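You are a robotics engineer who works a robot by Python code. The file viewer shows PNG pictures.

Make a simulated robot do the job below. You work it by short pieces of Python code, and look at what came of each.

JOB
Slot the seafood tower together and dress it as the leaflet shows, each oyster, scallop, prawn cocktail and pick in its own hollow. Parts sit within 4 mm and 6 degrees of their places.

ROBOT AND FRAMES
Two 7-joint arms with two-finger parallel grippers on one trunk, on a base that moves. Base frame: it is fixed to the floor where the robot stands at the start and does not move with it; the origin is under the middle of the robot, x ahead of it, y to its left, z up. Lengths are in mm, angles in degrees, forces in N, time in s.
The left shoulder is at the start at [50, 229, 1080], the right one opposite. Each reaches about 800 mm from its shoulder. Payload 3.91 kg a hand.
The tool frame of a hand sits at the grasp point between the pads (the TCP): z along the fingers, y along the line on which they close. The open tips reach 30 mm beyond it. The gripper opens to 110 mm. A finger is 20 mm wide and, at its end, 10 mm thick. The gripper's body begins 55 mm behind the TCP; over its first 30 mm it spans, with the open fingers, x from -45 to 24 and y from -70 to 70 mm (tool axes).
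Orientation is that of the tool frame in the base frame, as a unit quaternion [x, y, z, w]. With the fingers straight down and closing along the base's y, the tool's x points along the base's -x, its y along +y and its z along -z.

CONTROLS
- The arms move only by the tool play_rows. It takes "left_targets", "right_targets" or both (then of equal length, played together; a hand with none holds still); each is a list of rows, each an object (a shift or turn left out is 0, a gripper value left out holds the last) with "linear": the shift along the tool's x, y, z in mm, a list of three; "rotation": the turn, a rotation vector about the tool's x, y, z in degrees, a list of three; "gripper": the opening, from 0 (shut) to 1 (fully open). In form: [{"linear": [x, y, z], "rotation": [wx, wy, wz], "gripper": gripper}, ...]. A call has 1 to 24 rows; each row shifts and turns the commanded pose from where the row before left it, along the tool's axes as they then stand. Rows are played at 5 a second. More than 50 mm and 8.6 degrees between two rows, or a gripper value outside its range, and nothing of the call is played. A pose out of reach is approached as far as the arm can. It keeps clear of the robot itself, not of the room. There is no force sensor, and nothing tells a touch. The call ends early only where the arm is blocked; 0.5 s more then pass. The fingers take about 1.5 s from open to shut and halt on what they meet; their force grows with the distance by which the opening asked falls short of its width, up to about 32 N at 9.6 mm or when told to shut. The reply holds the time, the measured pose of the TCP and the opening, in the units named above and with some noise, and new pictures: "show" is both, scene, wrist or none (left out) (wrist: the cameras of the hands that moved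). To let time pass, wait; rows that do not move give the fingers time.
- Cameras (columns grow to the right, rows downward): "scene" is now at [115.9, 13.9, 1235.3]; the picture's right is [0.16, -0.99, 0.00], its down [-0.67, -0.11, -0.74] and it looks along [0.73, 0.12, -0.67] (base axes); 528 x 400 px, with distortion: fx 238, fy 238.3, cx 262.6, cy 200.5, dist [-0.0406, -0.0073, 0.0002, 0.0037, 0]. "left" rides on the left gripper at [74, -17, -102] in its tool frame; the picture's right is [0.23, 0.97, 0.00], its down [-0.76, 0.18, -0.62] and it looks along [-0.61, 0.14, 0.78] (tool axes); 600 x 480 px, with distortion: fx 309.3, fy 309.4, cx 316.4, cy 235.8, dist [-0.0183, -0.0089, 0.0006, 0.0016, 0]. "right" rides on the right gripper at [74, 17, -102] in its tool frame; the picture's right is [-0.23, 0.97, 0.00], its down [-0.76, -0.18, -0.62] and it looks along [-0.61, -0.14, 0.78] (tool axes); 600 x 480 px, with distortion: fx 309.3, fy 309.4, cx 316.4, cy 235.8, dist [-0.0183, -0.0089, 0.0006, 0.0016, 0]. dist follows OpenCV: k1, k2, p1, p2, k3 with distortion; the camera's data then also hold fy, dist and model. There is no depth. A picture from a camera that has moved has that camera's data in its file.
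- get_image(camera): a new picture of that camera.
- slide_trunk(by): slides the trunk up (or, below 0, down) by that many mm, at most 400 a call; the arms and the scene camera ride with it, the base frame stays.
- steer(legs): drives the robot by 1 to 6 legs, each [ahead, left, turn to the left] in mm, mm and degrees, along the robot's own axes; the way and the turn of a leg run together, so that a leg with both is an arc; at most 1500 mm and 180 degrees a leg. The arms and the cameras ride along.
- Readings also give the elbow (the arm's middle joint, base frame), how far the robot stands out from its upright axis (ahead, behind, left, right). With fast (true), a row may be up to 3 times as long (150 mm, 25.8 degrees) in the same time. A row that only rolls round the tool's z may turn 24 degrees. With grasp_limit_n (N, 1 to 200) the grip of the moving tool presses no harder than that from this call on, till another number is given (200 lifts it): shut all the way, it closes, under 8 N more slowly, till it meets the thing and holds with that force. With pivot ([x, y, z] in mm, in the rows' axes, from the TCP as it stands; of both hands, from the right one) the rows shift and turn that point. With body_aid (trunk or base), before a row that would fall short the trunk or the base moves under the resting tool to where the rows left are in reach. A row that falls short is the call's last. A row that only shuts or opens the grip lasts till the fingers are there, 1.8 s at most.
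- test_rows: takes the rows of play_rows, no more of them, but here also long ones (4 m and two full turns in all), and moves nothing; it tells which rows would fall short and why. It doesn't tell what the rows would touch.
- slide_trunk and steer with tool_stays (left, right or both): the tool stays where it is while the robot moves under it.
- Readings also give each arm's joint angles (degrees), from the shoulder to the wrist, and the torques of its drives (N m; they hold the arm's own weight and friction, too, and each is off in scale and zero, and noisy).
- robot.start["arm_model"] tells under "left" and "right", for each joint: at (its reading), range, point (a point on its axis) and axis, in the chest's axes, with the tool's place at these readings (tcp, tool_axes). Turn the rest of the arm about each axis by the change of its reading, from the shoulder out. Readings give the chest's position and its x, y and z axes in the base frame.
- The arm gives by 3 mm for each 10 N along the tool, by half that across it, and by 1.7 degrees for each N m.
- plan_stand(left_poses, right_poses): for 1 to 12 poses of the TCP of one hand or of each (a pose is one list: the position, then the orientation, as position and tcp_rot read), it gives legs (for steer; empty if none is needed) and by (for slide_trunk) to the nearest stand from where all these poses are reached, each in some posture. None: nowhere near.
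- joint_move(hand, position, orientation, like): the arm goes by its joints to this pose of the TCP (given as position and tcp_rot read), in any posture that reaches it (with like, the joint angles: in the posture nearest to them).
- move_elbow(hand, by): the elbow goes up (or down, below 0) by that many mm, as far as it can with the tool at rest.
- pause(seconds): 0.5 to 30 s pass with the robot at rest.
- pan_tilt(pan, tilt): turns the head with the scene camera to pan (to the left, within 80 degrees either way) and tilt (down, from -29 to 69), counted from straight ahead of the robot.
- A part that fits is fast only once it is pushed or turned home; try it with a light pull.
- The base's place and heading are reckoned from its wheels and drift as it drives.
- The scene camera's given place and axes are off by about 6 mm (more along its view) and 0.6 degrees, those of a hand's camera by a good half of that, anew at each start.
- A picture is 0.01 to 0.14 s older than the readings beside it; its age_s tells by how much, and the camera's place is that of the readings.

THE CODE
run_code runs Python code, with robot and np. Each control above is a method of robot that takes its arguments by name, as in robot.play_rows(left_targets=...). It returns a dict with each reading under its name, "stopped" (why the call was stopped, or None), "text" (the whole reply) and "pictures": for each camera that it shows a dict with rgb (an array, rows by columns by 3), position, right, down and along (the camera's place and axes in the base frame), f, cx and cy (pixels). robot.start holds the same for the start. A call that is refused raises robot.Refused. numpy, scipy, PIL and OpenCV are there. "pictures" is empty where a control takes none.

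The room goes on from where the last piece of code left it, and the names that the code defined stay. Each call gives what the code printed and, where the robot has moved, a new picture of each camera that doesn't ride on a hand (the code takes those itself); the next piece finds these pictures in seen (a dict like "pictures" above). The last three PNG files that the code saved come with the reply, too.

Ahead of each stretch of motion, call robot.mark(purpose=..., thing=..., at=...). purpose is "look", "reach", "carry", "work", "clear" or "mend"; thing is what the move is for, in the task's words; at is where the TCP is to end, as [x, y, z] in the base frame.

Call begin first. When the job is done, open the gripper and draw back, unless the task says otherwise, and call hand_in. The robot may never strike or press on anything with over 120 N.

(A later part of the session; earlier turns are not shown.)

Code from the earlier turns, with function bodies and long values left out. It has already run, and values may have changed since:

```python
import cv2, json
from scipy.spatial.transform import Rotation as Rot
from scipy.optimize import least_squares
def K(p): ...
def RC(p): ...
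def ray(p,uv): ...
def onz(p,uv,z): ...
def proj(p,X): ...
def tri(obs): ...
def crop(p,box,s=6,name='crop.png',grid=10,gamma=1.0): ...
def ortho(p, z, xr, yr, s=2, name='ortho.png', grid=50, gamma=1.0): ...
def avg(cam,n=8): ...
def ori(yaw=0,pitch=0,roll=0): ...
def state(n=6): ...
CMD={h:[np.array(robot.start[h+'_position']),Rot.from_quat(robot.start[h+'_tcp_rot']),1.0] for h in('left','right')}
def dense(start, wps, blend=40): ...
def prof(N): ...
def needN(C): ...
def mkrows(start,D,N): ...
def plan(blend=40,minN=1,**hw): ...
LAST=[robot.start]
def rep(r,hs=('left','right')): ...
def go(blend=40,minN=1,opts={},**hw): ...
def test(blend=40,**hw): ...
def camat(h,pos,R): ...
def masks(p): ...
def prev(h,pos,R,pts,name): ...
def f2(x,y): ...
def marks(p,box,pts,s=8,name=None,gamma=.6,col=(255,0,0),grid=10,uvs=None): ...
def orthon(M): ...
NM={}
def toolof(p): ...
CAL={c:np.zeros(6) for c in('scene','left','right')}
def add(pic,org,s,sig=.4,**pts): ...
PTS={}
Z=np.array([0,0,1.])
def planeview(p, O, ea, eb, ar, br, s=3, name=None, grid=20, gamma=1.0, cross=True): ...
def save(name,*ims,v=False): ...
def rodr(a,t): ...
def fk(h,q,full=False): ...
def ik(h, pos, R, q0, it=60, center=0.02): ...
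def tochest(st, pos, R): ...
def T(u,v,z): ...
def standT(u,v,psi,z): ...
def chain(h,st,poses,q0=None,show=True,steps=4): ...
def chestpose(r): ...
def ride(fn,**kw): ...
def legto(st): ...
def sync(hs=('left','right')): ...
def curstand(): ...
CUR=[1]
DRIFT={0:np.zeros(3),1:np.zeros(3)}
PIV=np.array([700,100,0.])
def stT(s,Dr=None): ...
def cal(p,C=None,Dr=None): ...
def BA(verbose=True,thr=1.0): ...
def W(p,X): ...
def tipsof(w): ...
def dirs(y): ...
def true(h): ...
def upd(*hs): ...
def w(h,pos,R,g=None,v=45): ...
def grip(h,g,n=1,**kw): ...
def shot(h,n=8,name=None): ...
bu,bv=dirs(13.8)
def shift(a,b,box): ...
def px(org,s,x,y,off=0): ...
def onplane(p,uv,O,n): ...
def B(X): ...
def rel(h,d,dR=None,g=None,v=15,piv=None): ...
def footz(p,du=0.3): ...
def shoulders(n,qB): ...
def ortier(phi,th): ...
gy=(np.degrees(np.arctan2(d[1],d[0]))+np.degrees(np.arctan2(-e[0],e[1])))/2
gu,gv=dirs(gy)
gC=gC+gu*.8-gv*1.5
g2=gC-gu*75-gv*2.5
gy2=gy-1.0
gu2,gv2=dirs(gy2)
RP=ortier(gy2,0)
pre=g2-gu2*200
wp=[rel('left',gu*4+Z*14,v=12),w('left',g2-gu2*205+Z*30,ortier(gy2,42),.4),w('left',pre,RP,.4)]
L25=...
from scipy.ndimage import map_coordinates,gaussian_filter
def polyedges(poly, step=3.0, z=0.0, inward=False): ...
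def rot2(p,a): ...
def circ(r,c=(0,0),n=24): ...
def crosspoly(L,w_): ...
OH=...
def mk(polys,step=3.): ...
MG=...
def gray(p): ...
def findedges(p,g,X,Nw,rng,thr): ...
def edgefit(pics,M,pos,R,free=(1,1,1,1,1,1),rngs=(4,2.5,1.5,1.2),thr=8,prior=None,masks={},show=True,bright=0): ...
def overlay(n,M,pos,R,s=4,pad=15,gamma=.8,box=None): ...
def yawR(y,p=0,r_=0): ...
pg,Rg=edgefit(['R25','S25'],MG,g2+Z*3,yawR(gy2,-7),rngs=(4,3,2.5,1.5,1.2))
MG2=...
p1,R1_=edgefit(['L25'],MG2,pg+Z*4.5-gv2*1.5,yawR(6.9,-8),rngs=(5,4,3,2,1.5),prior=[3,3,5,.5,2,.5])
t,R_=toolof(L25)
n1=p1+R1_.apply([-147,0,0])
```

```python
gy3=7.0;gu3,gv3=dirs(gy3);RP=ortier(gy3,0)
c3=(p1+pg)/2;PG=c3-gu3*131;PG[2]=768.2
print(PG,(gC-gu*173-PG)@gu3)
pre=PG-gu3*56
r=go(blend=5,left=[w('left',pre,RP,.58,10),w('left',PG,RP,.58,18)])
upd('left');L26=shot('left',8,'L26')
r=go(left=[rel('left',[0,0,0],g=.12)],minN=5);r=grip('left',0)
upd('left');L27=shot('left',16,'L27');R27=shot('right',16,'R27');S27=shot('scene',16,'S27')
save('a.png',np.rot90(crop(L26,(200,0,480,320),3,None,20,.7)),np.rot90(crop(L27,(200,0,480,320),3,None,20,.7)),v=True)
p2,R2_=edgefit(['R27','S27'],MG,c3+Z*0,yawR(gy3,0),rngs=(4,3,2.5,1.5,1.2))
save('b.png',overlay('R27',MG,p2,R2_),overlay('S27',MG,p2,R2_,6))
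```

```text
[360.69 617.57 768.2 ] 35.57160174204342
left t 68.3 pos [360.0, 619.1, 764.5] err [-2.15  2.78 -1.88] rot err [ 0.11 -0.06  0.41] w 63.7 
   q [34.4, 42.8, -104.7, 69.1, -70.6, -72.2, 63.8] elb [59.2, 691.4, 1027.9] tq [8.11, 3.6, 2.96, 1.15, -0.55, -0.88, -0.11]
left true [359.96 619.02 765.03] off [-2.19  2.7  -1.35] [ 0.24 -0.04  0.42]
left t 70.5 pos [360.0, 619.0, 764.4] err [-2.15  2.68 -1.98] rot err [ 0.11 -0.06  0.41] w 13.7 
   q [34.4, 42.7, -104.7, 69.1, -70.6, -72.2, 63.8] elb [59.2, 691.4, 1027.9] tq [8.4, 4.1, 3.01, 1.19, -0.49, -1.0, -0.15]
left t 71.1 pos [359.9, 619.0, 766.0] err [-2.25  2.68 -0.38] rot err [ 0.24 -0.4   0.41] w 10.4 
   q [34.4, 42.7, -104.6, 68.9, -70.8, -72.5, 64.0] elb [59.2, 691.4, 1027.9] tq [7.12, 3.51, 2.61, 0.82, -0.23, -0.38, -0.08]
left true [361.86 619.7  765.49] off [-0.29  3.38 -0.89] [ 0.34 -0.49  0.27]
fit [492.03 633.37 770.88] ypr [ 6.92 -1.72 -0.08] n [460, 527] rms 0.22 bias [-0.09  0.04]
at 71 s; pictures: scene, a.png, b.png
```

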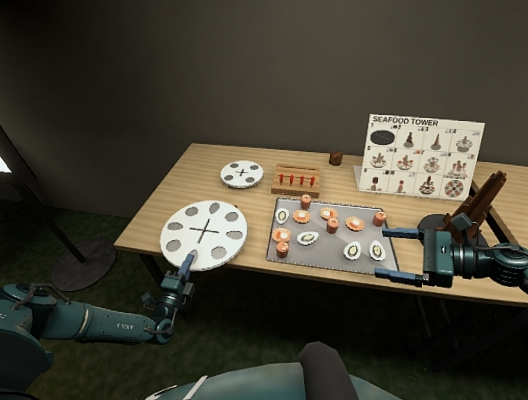

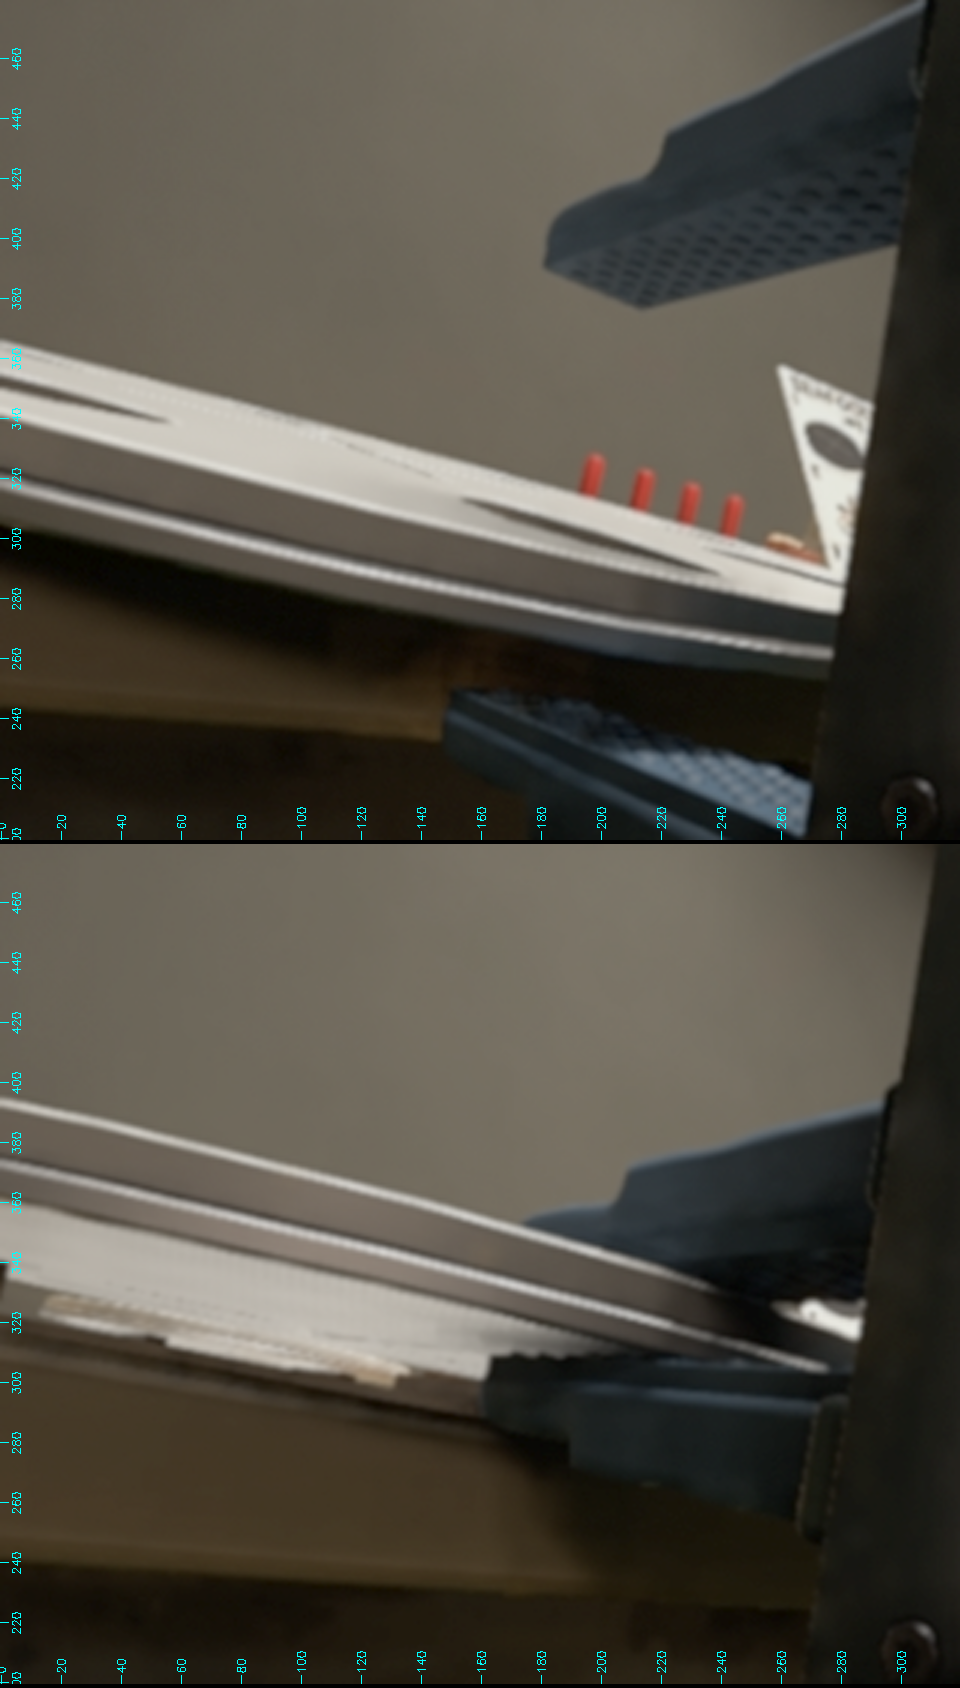

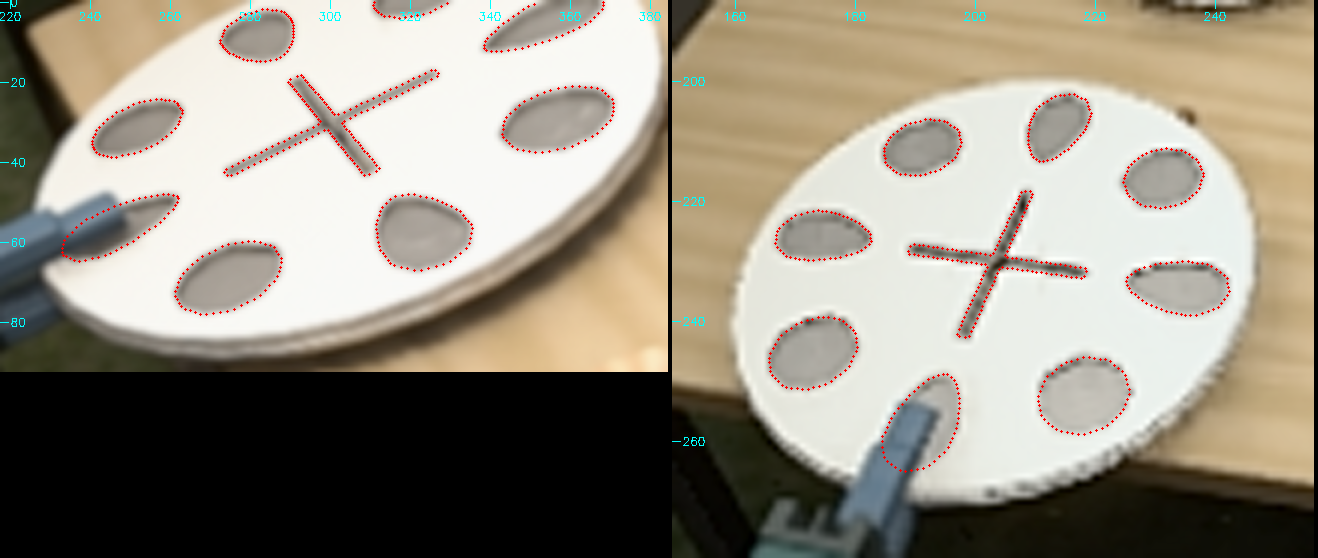

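```python
robot.mark(purpose='carry',thing='large tier',at=[float(a) for a in PTS['bC']-bu*131+Z*40])
r=go(left=[rel('left',Z*55,v=12)]);upd('left')
L28=shot('left',16,'L28');R28=shot('right',16,'R28');S28=shot('scene',16,'S28')
t,R_=toolof(L28)
p3,R3_=edgefit(['S28'],MG,p2+Z*50,yawR(gy3,1.5),rngs=(4,3,2.5,1.5,1.2),prior=[10,10,5,3,3,3])
save('a.png',np.rot90(crop(L28,(200,0,480,320),3,None,20,.7)),overlay('S28',MG,p3,R3_,6),v=True)
print(R_.inv().apply(p3-t))
YT=7.7;U,V=dirs(YT);bC=PTS['bC'].copy();O=np.array([bC[0],bC[1],0]);by=12.9;bu,bv=dirs(by);print(bC@U,bC@V,np.array(r['chest position'])@U,np.array(r['chest position'])@V)
for Ts in[standT(-15,-290,0,1230),standT(-15,-290,0,1170),standT(-10,-250,0,1170)]:
    print(Ts)
    chain('left',Ts,[('up',O-bu*131+Z*1060,ortier(by,0)),('seat',O-bu*131+Z*812,ortier(by,0))])
    chain('right',Ts,[('look',O+Z*1110,ori(40,35,180))])
```

```text
left t 73.2 pos [359.5, 617.5, 818.1] err [-2.65  1.18 -3.28] rot err [-0.16  0.73  0.29] w 10.4 
   q [38.7, 51.7, -104.3, 85.6, -67.8, -70.7, 55.5] elb [48.5, 724.2, 1062.6] tq [13.96, 5.48, 7.93, 2.59, -2.37, -3.32, -0.06]
left true [359.05 618.3  819.59] off [-3.09  1.99 -1.79] [-0.11  0.75  0.2 ]
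fit [492.97 633.21 816.83] ypr [7.21 1.09 0.29] n [528] rms 0.19 bias [0.07]
[ -1.01  -0.81 134.77]
674.9700368286337 -264.4340275172609 -26.211968676623506 249.46138518435214
(np.float64(23.99124577558215), np.float64(-289.39492069857687), 7.7, 1230)
up         err   0.0 margin   34 q [ 42.  11. -67.  98. -44. -76. -14.] elbow(chest) [ 260.  271. -225.]
seat       err   0.0 margin   21 q [ 30.  -2. -73.  47. -73. -63.  31.] elbow(chest) [ 211.  200. -264.]
look       err   0.0 margin   24 q [ 94.   1. -91.  43. -93.  58.  11.] elbow(chest) [ 360. -216.   22.]
(np.float64(23.99124577558215), np.float64(-289.39492069857687), 7.7, 1170)
up         err   0.0 margin   33 q [ 47.  10. -64. 103. -37. -81. -21.] elbow(chest) [ 281.  268. -204.]
seat       err   0.0 margin   27 q [ 30.   4. -69.  66. -67. -64.  16.] elbow(chest) [ 210.  234. -266.]
look       err   0.0 margin   22 q [100.  -1. -89.  38. -89.  63.   8.] elbow(chest) [ 355. -205.   52.]
(np.float64(23.58671435742465), np.float64(-249.08566178289198), 7.7, 1170)
up         err   0.0 margin   26 q [ 47.   3. -65.  98. -40. -82. -21.] elbow(chest) [ 283.  229. -206.]
seat       err   0.0 margin   21 q [ 31.  -2. -72.  60. -67. -67.  17.] elbow(chest) [ 216.  199. -261.]
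look       err   0.0 margin   31 q [100.   8. -89.  48. -90.  63.  10.] elbow(chest) [ 355. -252.   53.]
at 73 s; pictures: scene, a.png
```

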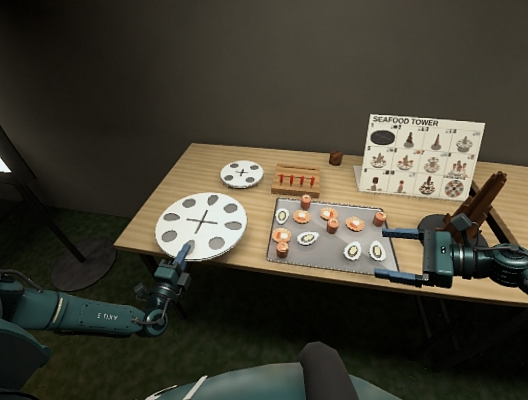

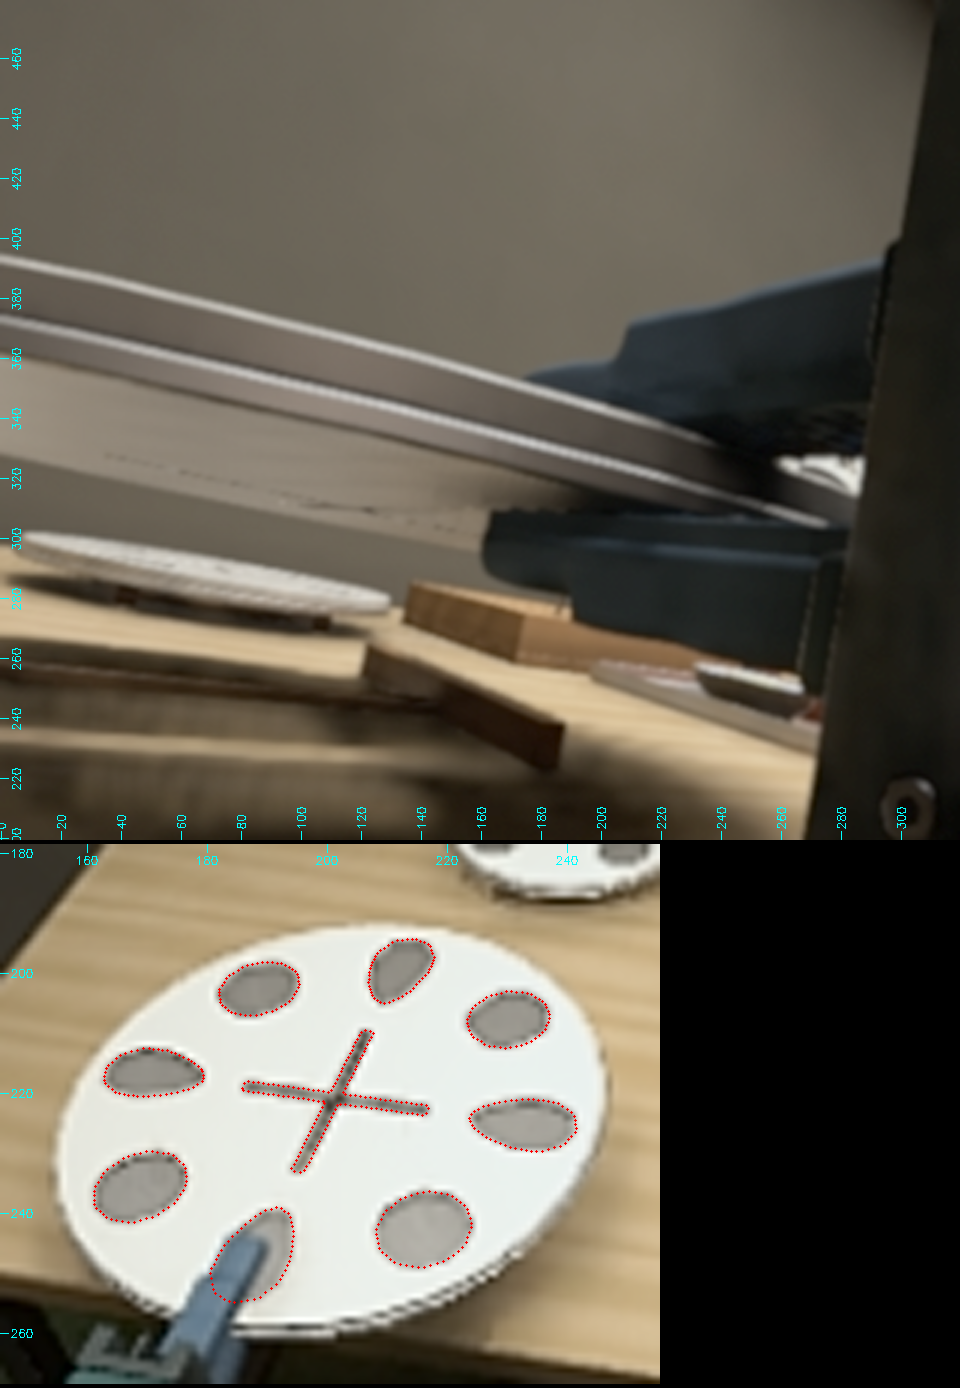

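```python
st=curstand();hu,hv=dirs(st[2]);C0=np.array([st[0],st[1],0])
def RA(x,y,z): return C0+hu*x+hv*y+Z*z
wl=[w('left',RA(490,310,880),ortier(8,-1.0),0,16),w('left',RA(540,200,1080),ortier(10.5,-1.0),0,20)]
wr=[w('right',RA(560,-220,1150),ori(55,48,180),1)]
t=test(left=wl,right=wr)
if 'every row' in t['text']:
    r=go(left=wl,right=wr)
    S29=shot('scene',8,'S29');R29=shot('right',8,'R29')
    save('a.png',crop(S29,(100,40,528,330),2,None,20,.8),R29['rgb'])
```

```text
17 every row is in reach
left t 77.8 pos [449.9, 515.5, 1081.7] err [-2.13  3.24 -0.09] rot err [-0.02  0.04  0.25] w 10.4 
   q [62.0, 51.5, -89.0, 119.2, -30.5, -73.0, 10.5] elb [107.5, 732.0, 1133.2] tq [17.64, 0.63, 11.3, 3.35, -3.95, -0.79, -0.14]
right t 77.8 pos [524.6, 100.3, 1152.9] err [-0.54 -1.09  2.26] rot err [ 0.21 -0.35  0.34] w 109.8 
   q [87.9, 61.1, -78.6, 98.6, -80.3, 52.2, -12.2] elb [221.8, -212.4, 1229.6] tq [11.13, 1.37, 8.95, 1.14, 0.24, -0.59, 0.09]
at 78 s; pictures: scene, a.png
```

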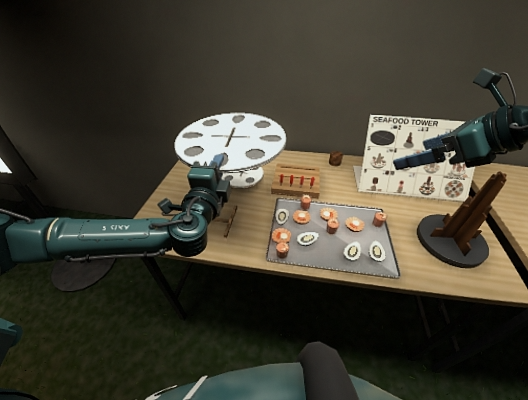

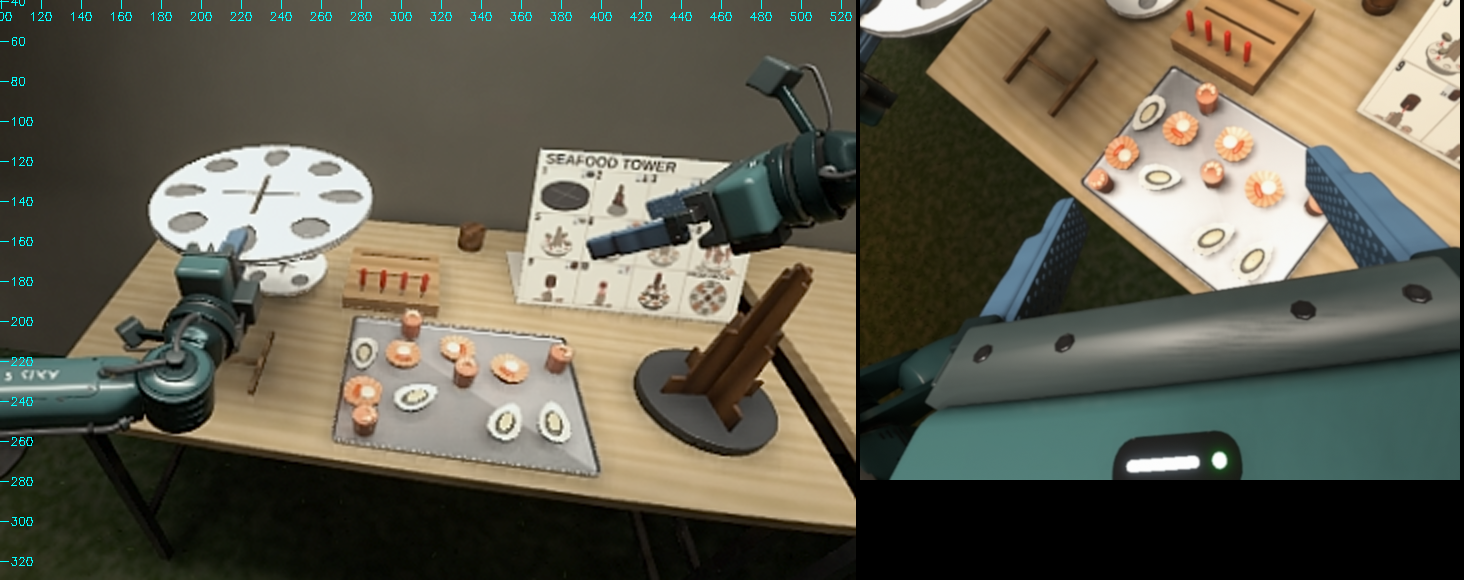

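```python
Ts=standT(-15,-285,0,1230);lg=legto(Ts);print(lg)
r=ride(robot.steer,legs=[lg])
CUR[0]=3;DRIFT[3]=np.zeros(3)
S30=shot('scene',16,'S30');L30=shot('left',8,'L30');R30=shot('right',8,'R30')
allp=np.array([PTS[k] for k in PTS if k[0] in 'blosrp'])
save('a.png',marks(cal('S30'),(0,100,420,330),allp,3,None,.8,grid=20))
save('b.png',marks(cal('R30'),(0,0,600,330),allp,2,None,.8,grid=20))
```

```text
[15.901694942545578, -535.6000104742174, 0.0]
left t 83.2 pos [540.4, -23.6, 1082.2] err [-2.19  3.19 -0.09] rot err [-0.04  0.03 -0.14] w 10.4 
   q [62.0, 51.5, -89.0, 119.2, -30.5, -73.0, 10.5] elb [195.9, 187.2, 1133.0] tq [17.65, 1.22, 11.26, 3.52, -4.09, -0.81, -0.13]
right t 83.2 pos [621.0, -436.3, 1151.5] err [-0.52 -1.1   2.26] rot err [ 0.21 -0.39 -0.14] w 109.8 
   q [87.9, 61.0, -78.6, 98.5, -80.3, 52.2, -12.2] elb [321.0, -755.6, 1227.7] tq [11.16, 0.9, 8.77, 1.11, 0.13, -0.66, 0.16]
[34.6, -302.5, 8.9] [34.0, -300.5, 1231.8] [-451.0, 52.0]
at 83 s; pictures: scene, a.png, b.png
```

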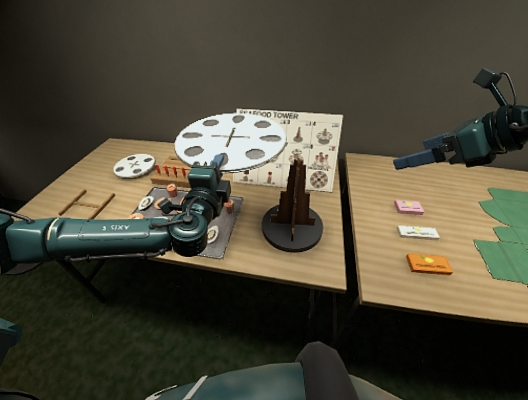

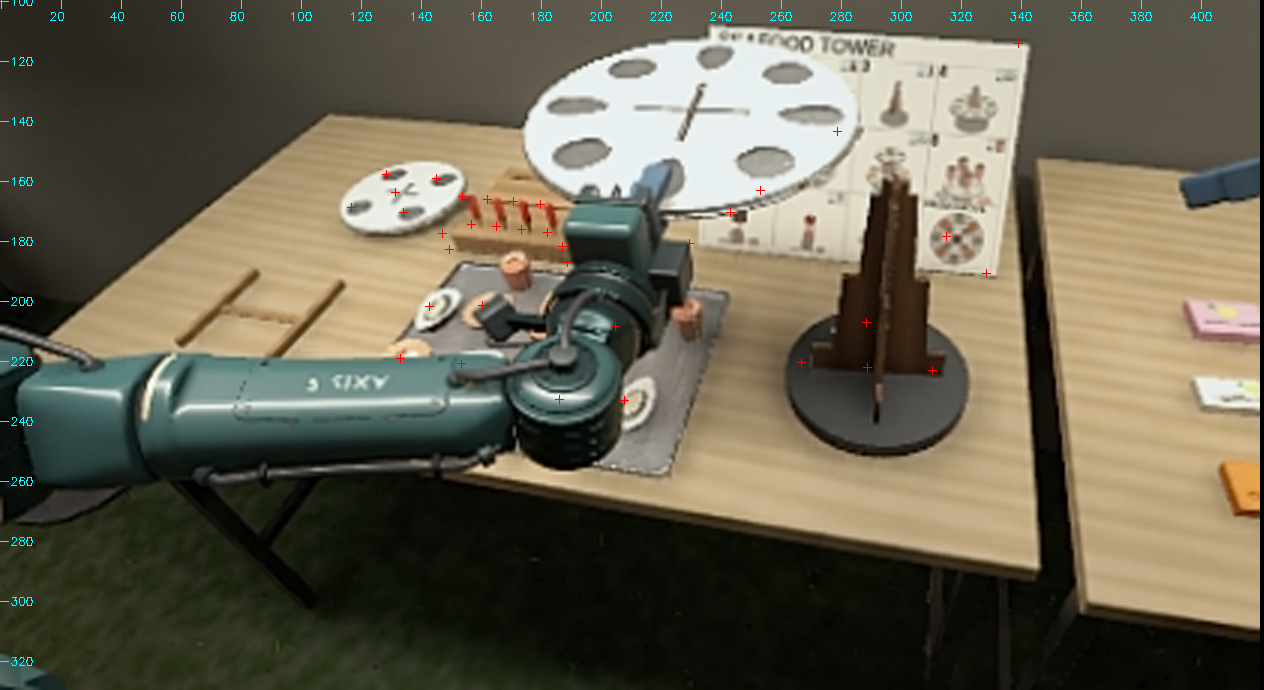

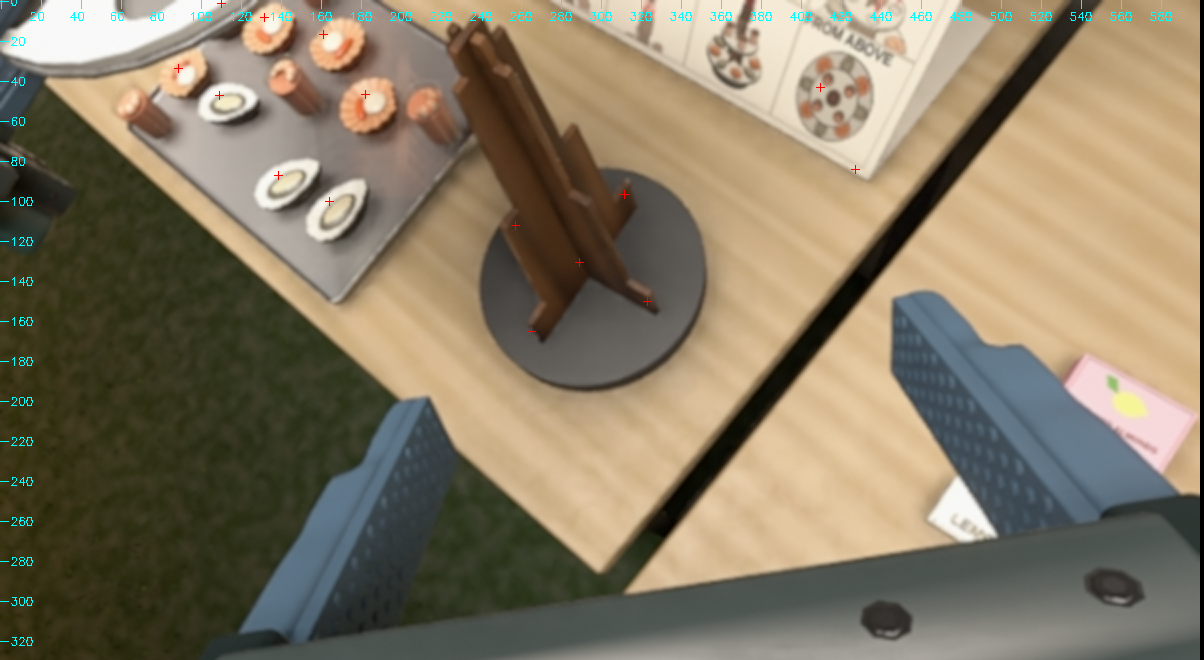

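```python
def register(lists):
    ob=[]
    for pic,org,s,pts in lists:
        for k,q in pts.items(): ob.append((cal(pic),k,np.array(px(org,s,*q))))
    def mv(x,X): return (np.array(X)-PIV)@Rot.from_euler('z',x[2],degrees=True).as_matrix().T+PIV+[x[0],x[1],0]
    f=lambda x:np.concatenate([proj(p,mv(x,PTS[k]))-q for p,k,q in ob])
    s=least_squares(f,np.zeros(3),loss='soft_l1');x=s.x;print('drift',x,'rms',np.sqrt(np.mean(s.fun**2)),'max',np.abs(s.fun).max())
    for k in PTS: PTS[k]=mv(x,PTS[k])
    Rz=Rot.from_euler('z',x[2],degrees=True)
    for k in DRIFT:
        if k!=CUR[0]: d=DRIFT[k];t=Rz.apply([d[0],d[1],0]);DRIFT[k]=np.array([t[0]+x[0],t[1]+x[1],d[2]+x[2]])
    global YT,U,V,by,bu,bv,bC,O
    YT+=x[2];U,V=dirs(YT);by+=x[2];bu,bv=dirs(by);bC=mv(x,bC);O=np.array([bC[0],bC[1],0]);print('tower',bC,by)
    return lambda X:mv(x,X)
register([('S30',(0,100),3,dict(lTR=(1030,45),lBR=(996,277),lab=(957,238),sC=(403,193),sFL=(361,207),sFR=(412,213),sBL=(396,174),sBR=(446,180),bN=(876,423),o1=(636,402),o4=(437,308))),
 ('R30',(0,0),2,dict(lBR=(870,181),lab=(833,98),bN=(540,341),bR=(657,311),o1=(338,209),o2=(287,183),o3=(228,102),s1=(374,102),s2=(331,42),s4=(186,76)))])
upd()
RL=ori(40,33,180);camoff=RL.apply(NM['right'][0]+NM['right'][1]@CAL['right'][:3]);PL=O+Z*1240-camoff;print(PL)
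wr=[w('right',PL,RL,1)]
t=test(right=wr)
if 'every row' in t['text']:
    robot.mark(purpose='look',thing='cross slot of the large tier',at=[float(a) for a in PL])
    r=go(right=wr);R31=shot('right',16,'R31');crop(R31,(230,90,470,300),5,'a.png',20,.7)
    print(cal('R31')['position'],proj(cal('R31'),[O+Z*1029.5,O+Z*772]))
```

```text
drift [  0.55 -14.26  -0.2 ] rms 0.4730177272549274 max 1.028124716979562
tower [ 703.93 -185.89  772.63] 12.703641723383818
left true [ 541.99  -23.22 1083.95] off [-0.6   3.57  1.66] [ 0.05 -0.09 -0.21]
right true [ 621.99 -437.98 1151.26] off [ 0.48 -2.78  2.02] [-0.01 -0.26 -0.01]
[ 690.42 -181.01 1111.95]
8 every row is in reach
right t 85.2 pos [692.0, -179.9, 1115.1] err [ 2.05 -1.68  5.17] rot err [ 0.12 -0.34  0.01] w 109.7 
   q [93.1, 5.0, -87.7, 51.5, -98.5, 62.0, 17.3] elb [426.5, -482.3, 1254.3] tq [15.78, 1.27, 6.63, 1.18, -0.17, -0.53, 0.18]
[ 706.41 -185.7  1241.46] [[354.5  207.13]
 [355.36 205.29]]
at 85 s; pictures: scene, a.png
```

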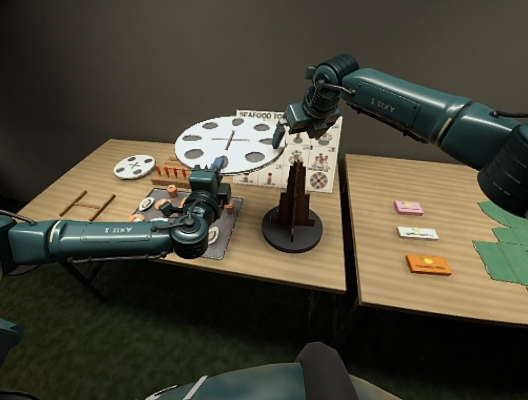

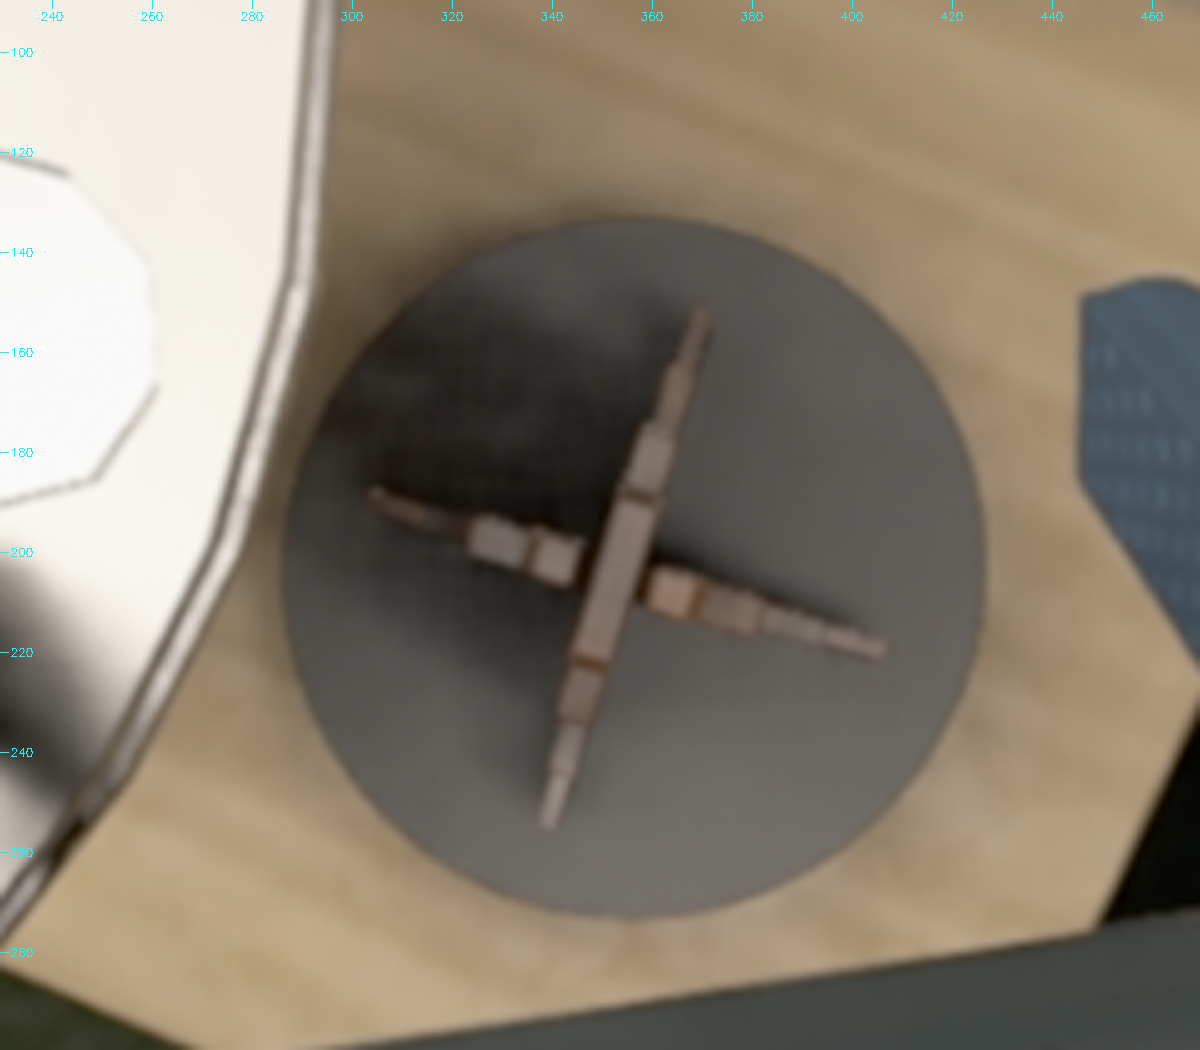

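```python
rep(LAST[0]);S31=shot('scene',16,'S31');L31=shot('left',16,'L31')
pa,Ra=edgefit(['S30'],MG,np.array([670,1,1085.]),yawR(10.5),rngs=(4,3,2.5,1.5,1.2),prior=[10,10,3,3,3,3])
pb,Rb=edgefit(['S31'],MG,pa,Ra,rngs=(2.5,1.5,1.2),prior=[10,10,3,3,3,3])
pc,Rc=edgefit(['R31','S31'],MG,pa,Ra,rngs=(4,3,2.5,1.5,1.2),prior=[10,10,5,3,3,3],bright=120)
print('tip',W(R31,np.array([[-10,-55,28.],[-10,-62,26]])))
save('a.png',overlay('R31',MG,pc,Rc,3),np.rot90(np.hstack([crop(L30,(280,0,420,280),3,None,20,.7),crop(L31,(280,0,420,280),3,None,20,.7)])))
save('b.png',planeview(cal('R31'),O+Z*1029.5,-bv,bu,(-30,30),(-30,30),12,None,5,.7),planeview(cal('R31'),O+Z*807.5,-bv,bu,(-90,90),(-90,90),4,None,10,.7))
```

```text
left t 85.2 pos [541.3, -23.6, 1079.1] err [-1.29  3.19 -3.19] rot err [0.23 0.23 0.27] w 10.5 
   q [61.3, 51.1, -89.4, 118.5, -31.2, -73.3, 10.8] elb [196.3, 188.1, 1136.4] tq [18.46, 0.73, 11.66, 4.15, -4.41, -0.53, 0.0]
right t 85.2 pos [692.0, -179.9, 1115.1] err [ 2.05 -1.68  5.17] rot err [ 0.12 -0.34  0.01] w 109.7 
   q [93.1, 5.0, -87.7, 51.5, -98.5, 62.0, 17.3] elb [426.5, -482.3, 1254.3] tq [15.78, 1.27, 6.63, 1.18, -0.17, -0.53, 0.18]
fit [ 672.45    0.49 1088.19] ypr [11.64 -1.3  -0.  ] n [526] rms 0.29 bias [-0.06]
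fit [ 672.2     1.8  1084.29] ypr [12.12 -0.81  0.49] n [514] rms 0.31 bias [-0.03]
fit [ 671.52    0.31 1084.03] ypr [11.95 -1.11  0.56] n [215, 509] rms 0.46 bias [ 0.68 -0.13]
tip [[ 662.6  -134.18 1084.57]
 [ 657.27 -129.52 1086.25]]
at 85 s; pictures: a.png, b.png
```

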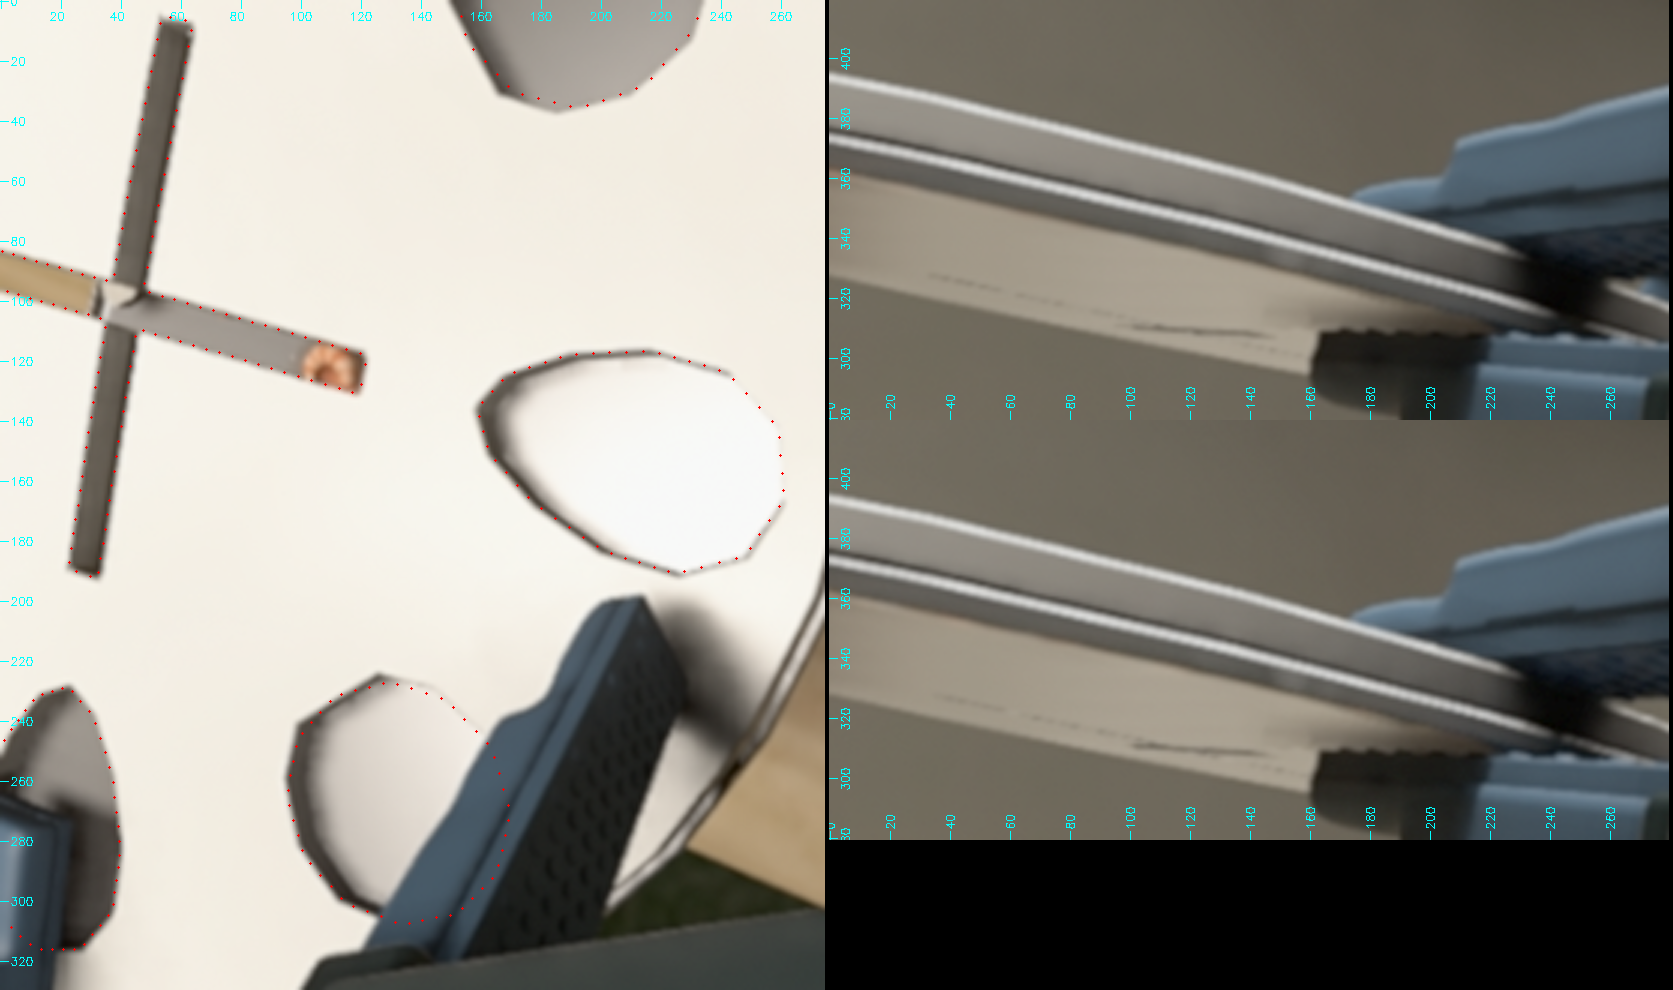

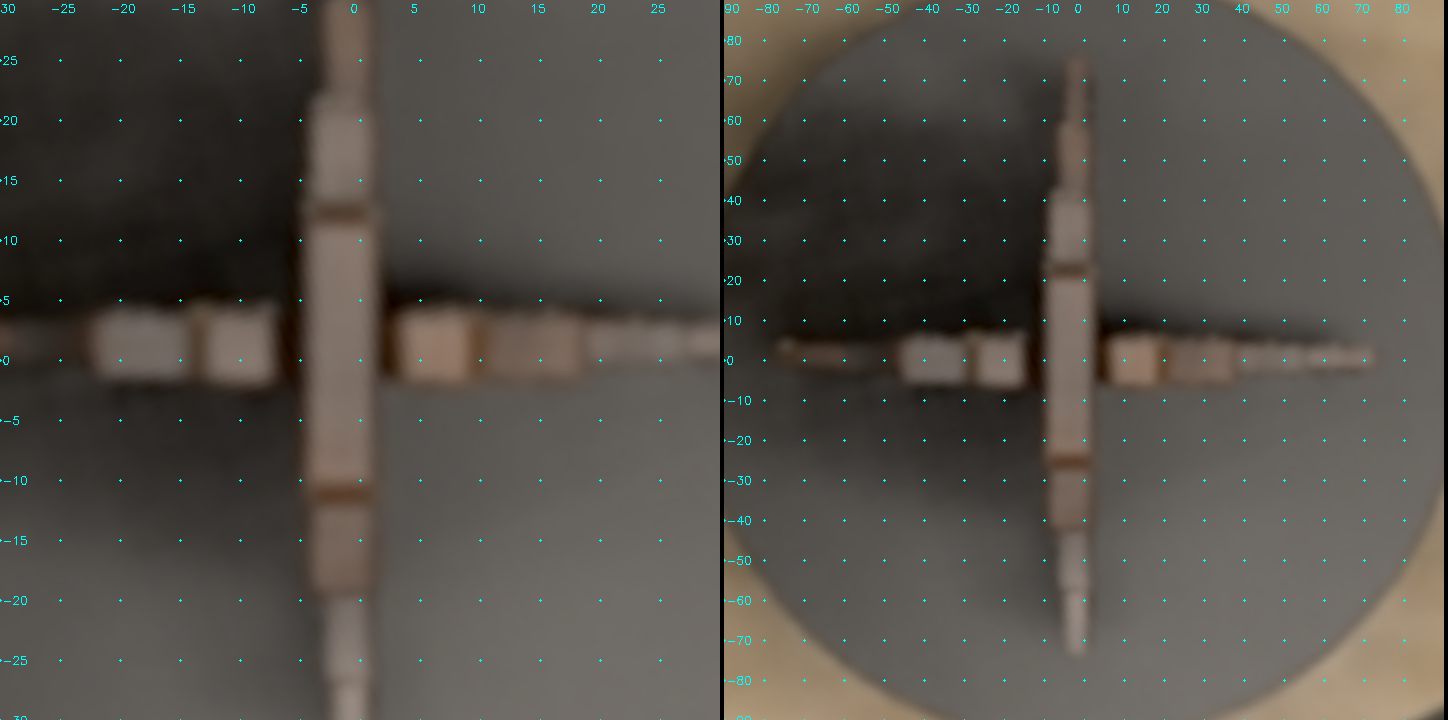

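```python
robot.mark(purpose='carry',thing='large tier',at=[float(a) for a in O-bu*133+Z*812])
top=O+bu*1.2+bv*1.6
cur=np.array([671.8,0.0,1088.]);arm=cur-CMD['left'][0]
d=top+Z*1050-cur
r=go(blend=12,left=[rel('left',-Z*30-bv*8,v=12),rel('left',d,Z*.9+bv*.8,v=22,piv=arm)])
R32=shot('right',16,'R32');S32=shot('scene',16,'S32');L32=shot('left',16,'L32');rep(LAST[0],['right'])
pa,Ra=edgefit(['R32'],MG,top+Z*1050,yawR(12.7),rngs=(8,5,3,2.5,1.5,1.2),bright=120)
pb,Rb=edgefit(['S32'],MG,pa,Ra,rngs=(3,2.5,1.5,1.2),prior=[10,10,3,3,3,3])
print(B(pa))
save('a.png',overlay('R32',MG,pa,Ra,2),np.rot90(crop(L32,(230,0,400,280),3,None,20,.7)),v=True)
save('b.png',planeview(cal('R32'),O+Z*1029.5,-bv,bu,(-30,30),(-30,30),12,None,5,.6),planeview(cal('R32'),O+Z*pa[2],-bv,bu,(-70,70),(-70,70),5,None,10,.7))
```

```text
left t 88.6 pos [573.1, -208.2, 1041.6] err [-2.82  4.7  -4.54] rot err [ 0.11 -0.   -0.29] w 10.4 
   q [58.1, 15.9, -90.7, 97.9, -33.0, -86.9, 4.8] elb [294.4, 35.8, 1075.2] tq [19.36, -2.83, 9.35, 4.37, -4.25, -0.43, -0.13]
right t 88.6 pos [692.6, -180.2, 1113.6] err [ 2.65 -1.98  3.67] rot err [ 0.08 -0.47 -0.14] w 109.8 
   q [93.1, 5.1, -87.8, 51.6, -98.6, 61.9, 17.5] elb [426.0, -484.9, 1256.3] tq [16.27, 1.36, 6.97, 0.92, -0.1, -0.44, 0.11]
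fit [ 703.39 -183.63 1045.7 ] ypr [12.23 -0.48  0.07] n [252] rms 0.35 bias [0.41]
fit [ 705.27 -183.33 1046.66] ypr [12.23 -0.32  0.21] n [503] rms 0.26 bias [0.01]
[  -0.03    2.32 1045.7 ]
at 89 s; pictures: scene, a.png, b.png
```

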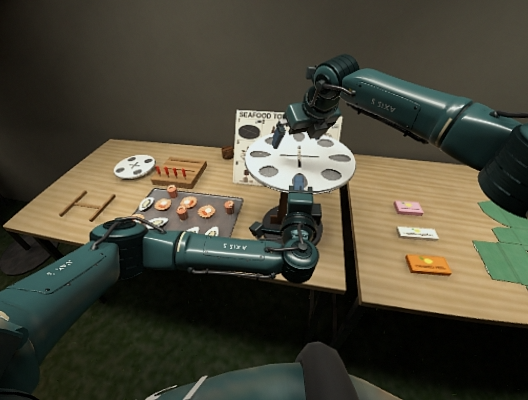

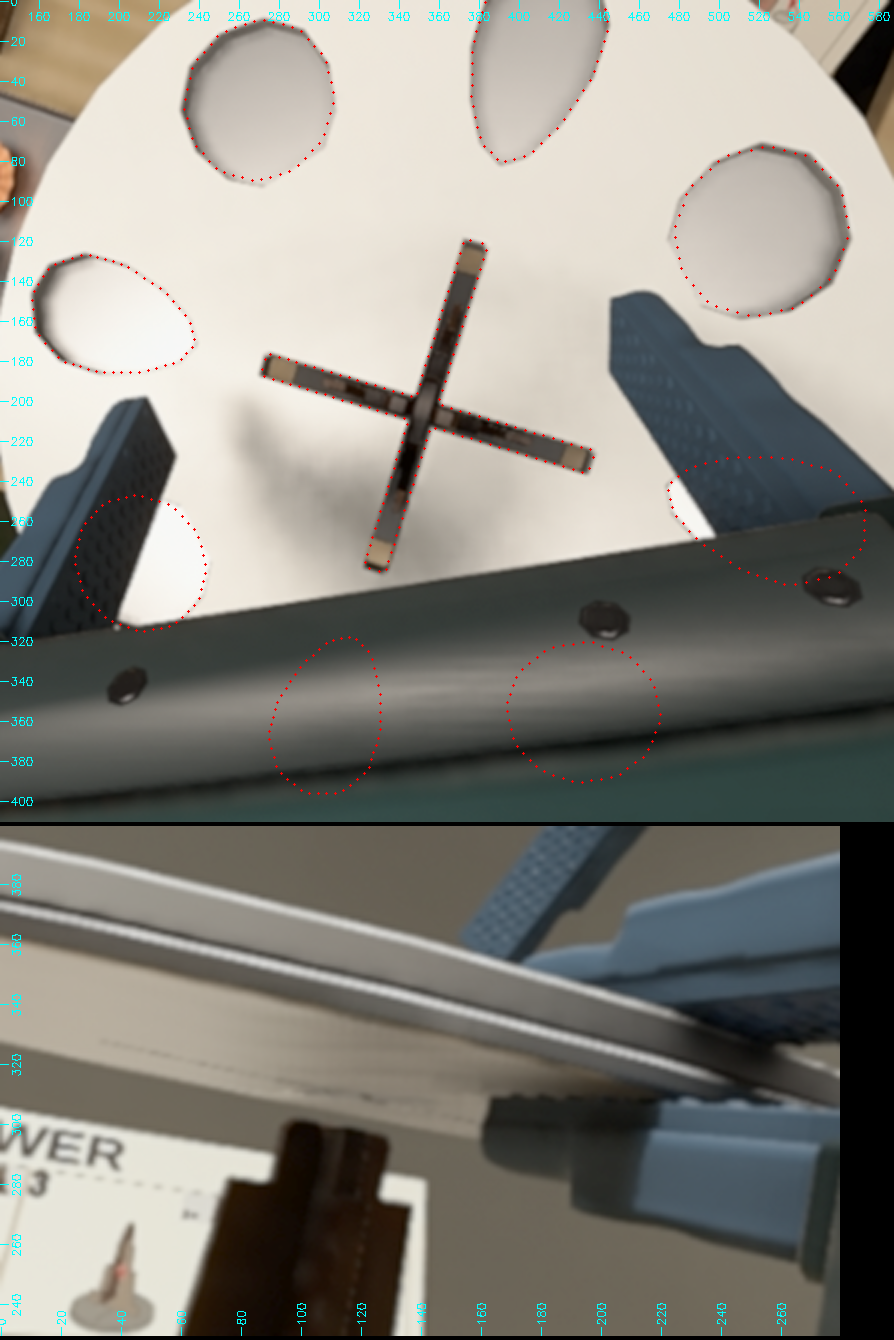

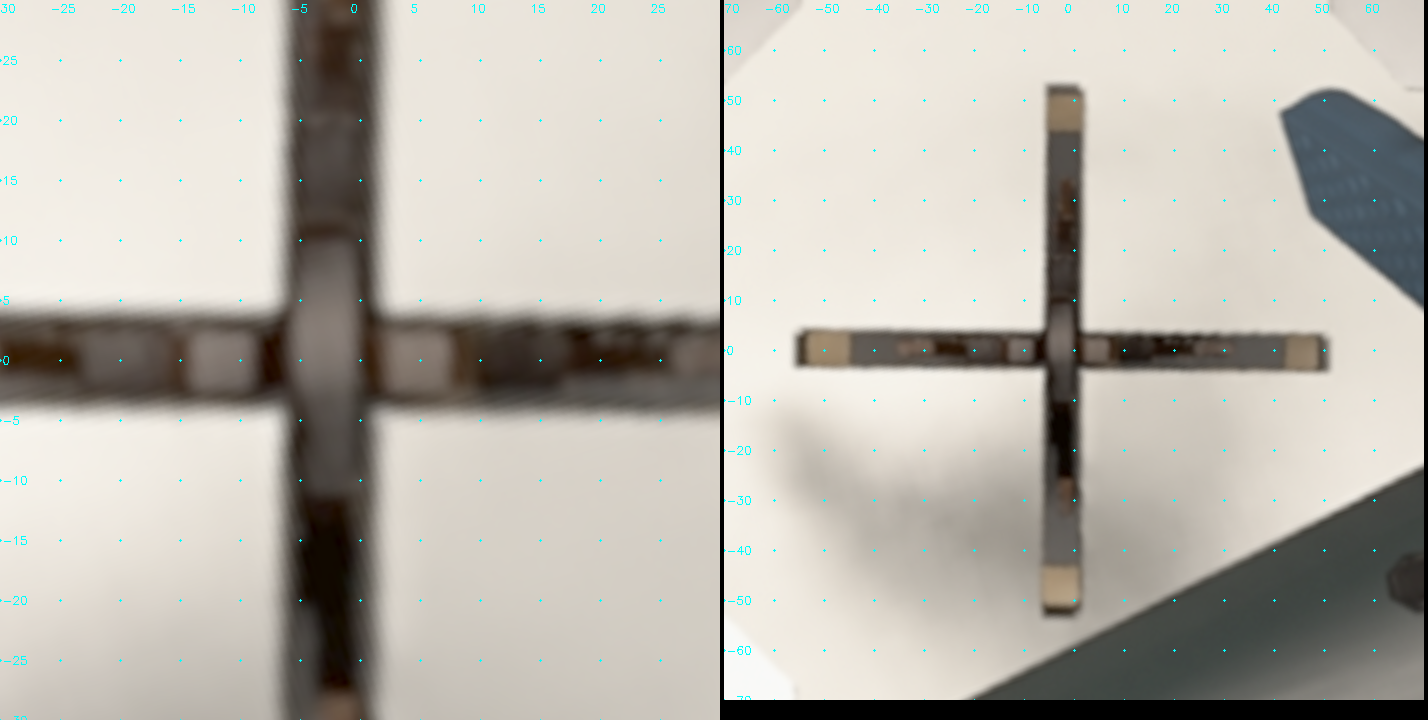

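```python
def tierlook(n,M,guess,zt=1029.5,s=9,rr=35):
    p=shot('right',12,n);pa,Ra=edgefit([n],M,guess[0],guess[1],rngs=(6,4,2.5,1.5,1.2),bright=100)
    print(B(pa));save('b.png',planeview(cal(n),O+Z*zt,-bv,bu,(-rr,rr),(-rr,rr),s,None,5,.6),overlay(n,M,pa,Ra,2,box=(200,60,520,300)));return pa,Ra
r=go(left=[rel('left',-Z*13+bv*.2-bu*.3,v=5)])
pa,Ra=tierlook('R33',MG,(pa-Z*13,Ra));L33=shot('left',8,'L33');save('a.png',np.rot90(crop(L33,(230,0,400,280),3,None,20,.7)))
```

```text
left t 89.7 pos [572.9, -207.9, 1030.3] err [-2.68  4.87 -2.84] rot err [ 0.11 -0.   -0.29] w 10.4 
   q [57.0, 15.5, -91.3, 96.5, -34.2, -86.5, 6.0] elb [288.1, 31.5, 1072.2] tq [18.9, -3.64, 9.02, 3.83, -4.34, -0.32, -0.1]
fit [ 702.34 -184.03 1033.7 ] ypr [12.32 -0.49  0.1 ] n [266] rms 0.34 bias [0.42]
[  -1.14    2.16 1033.7 ]
at 90 s; pictures: scene, b.png, a.png
```

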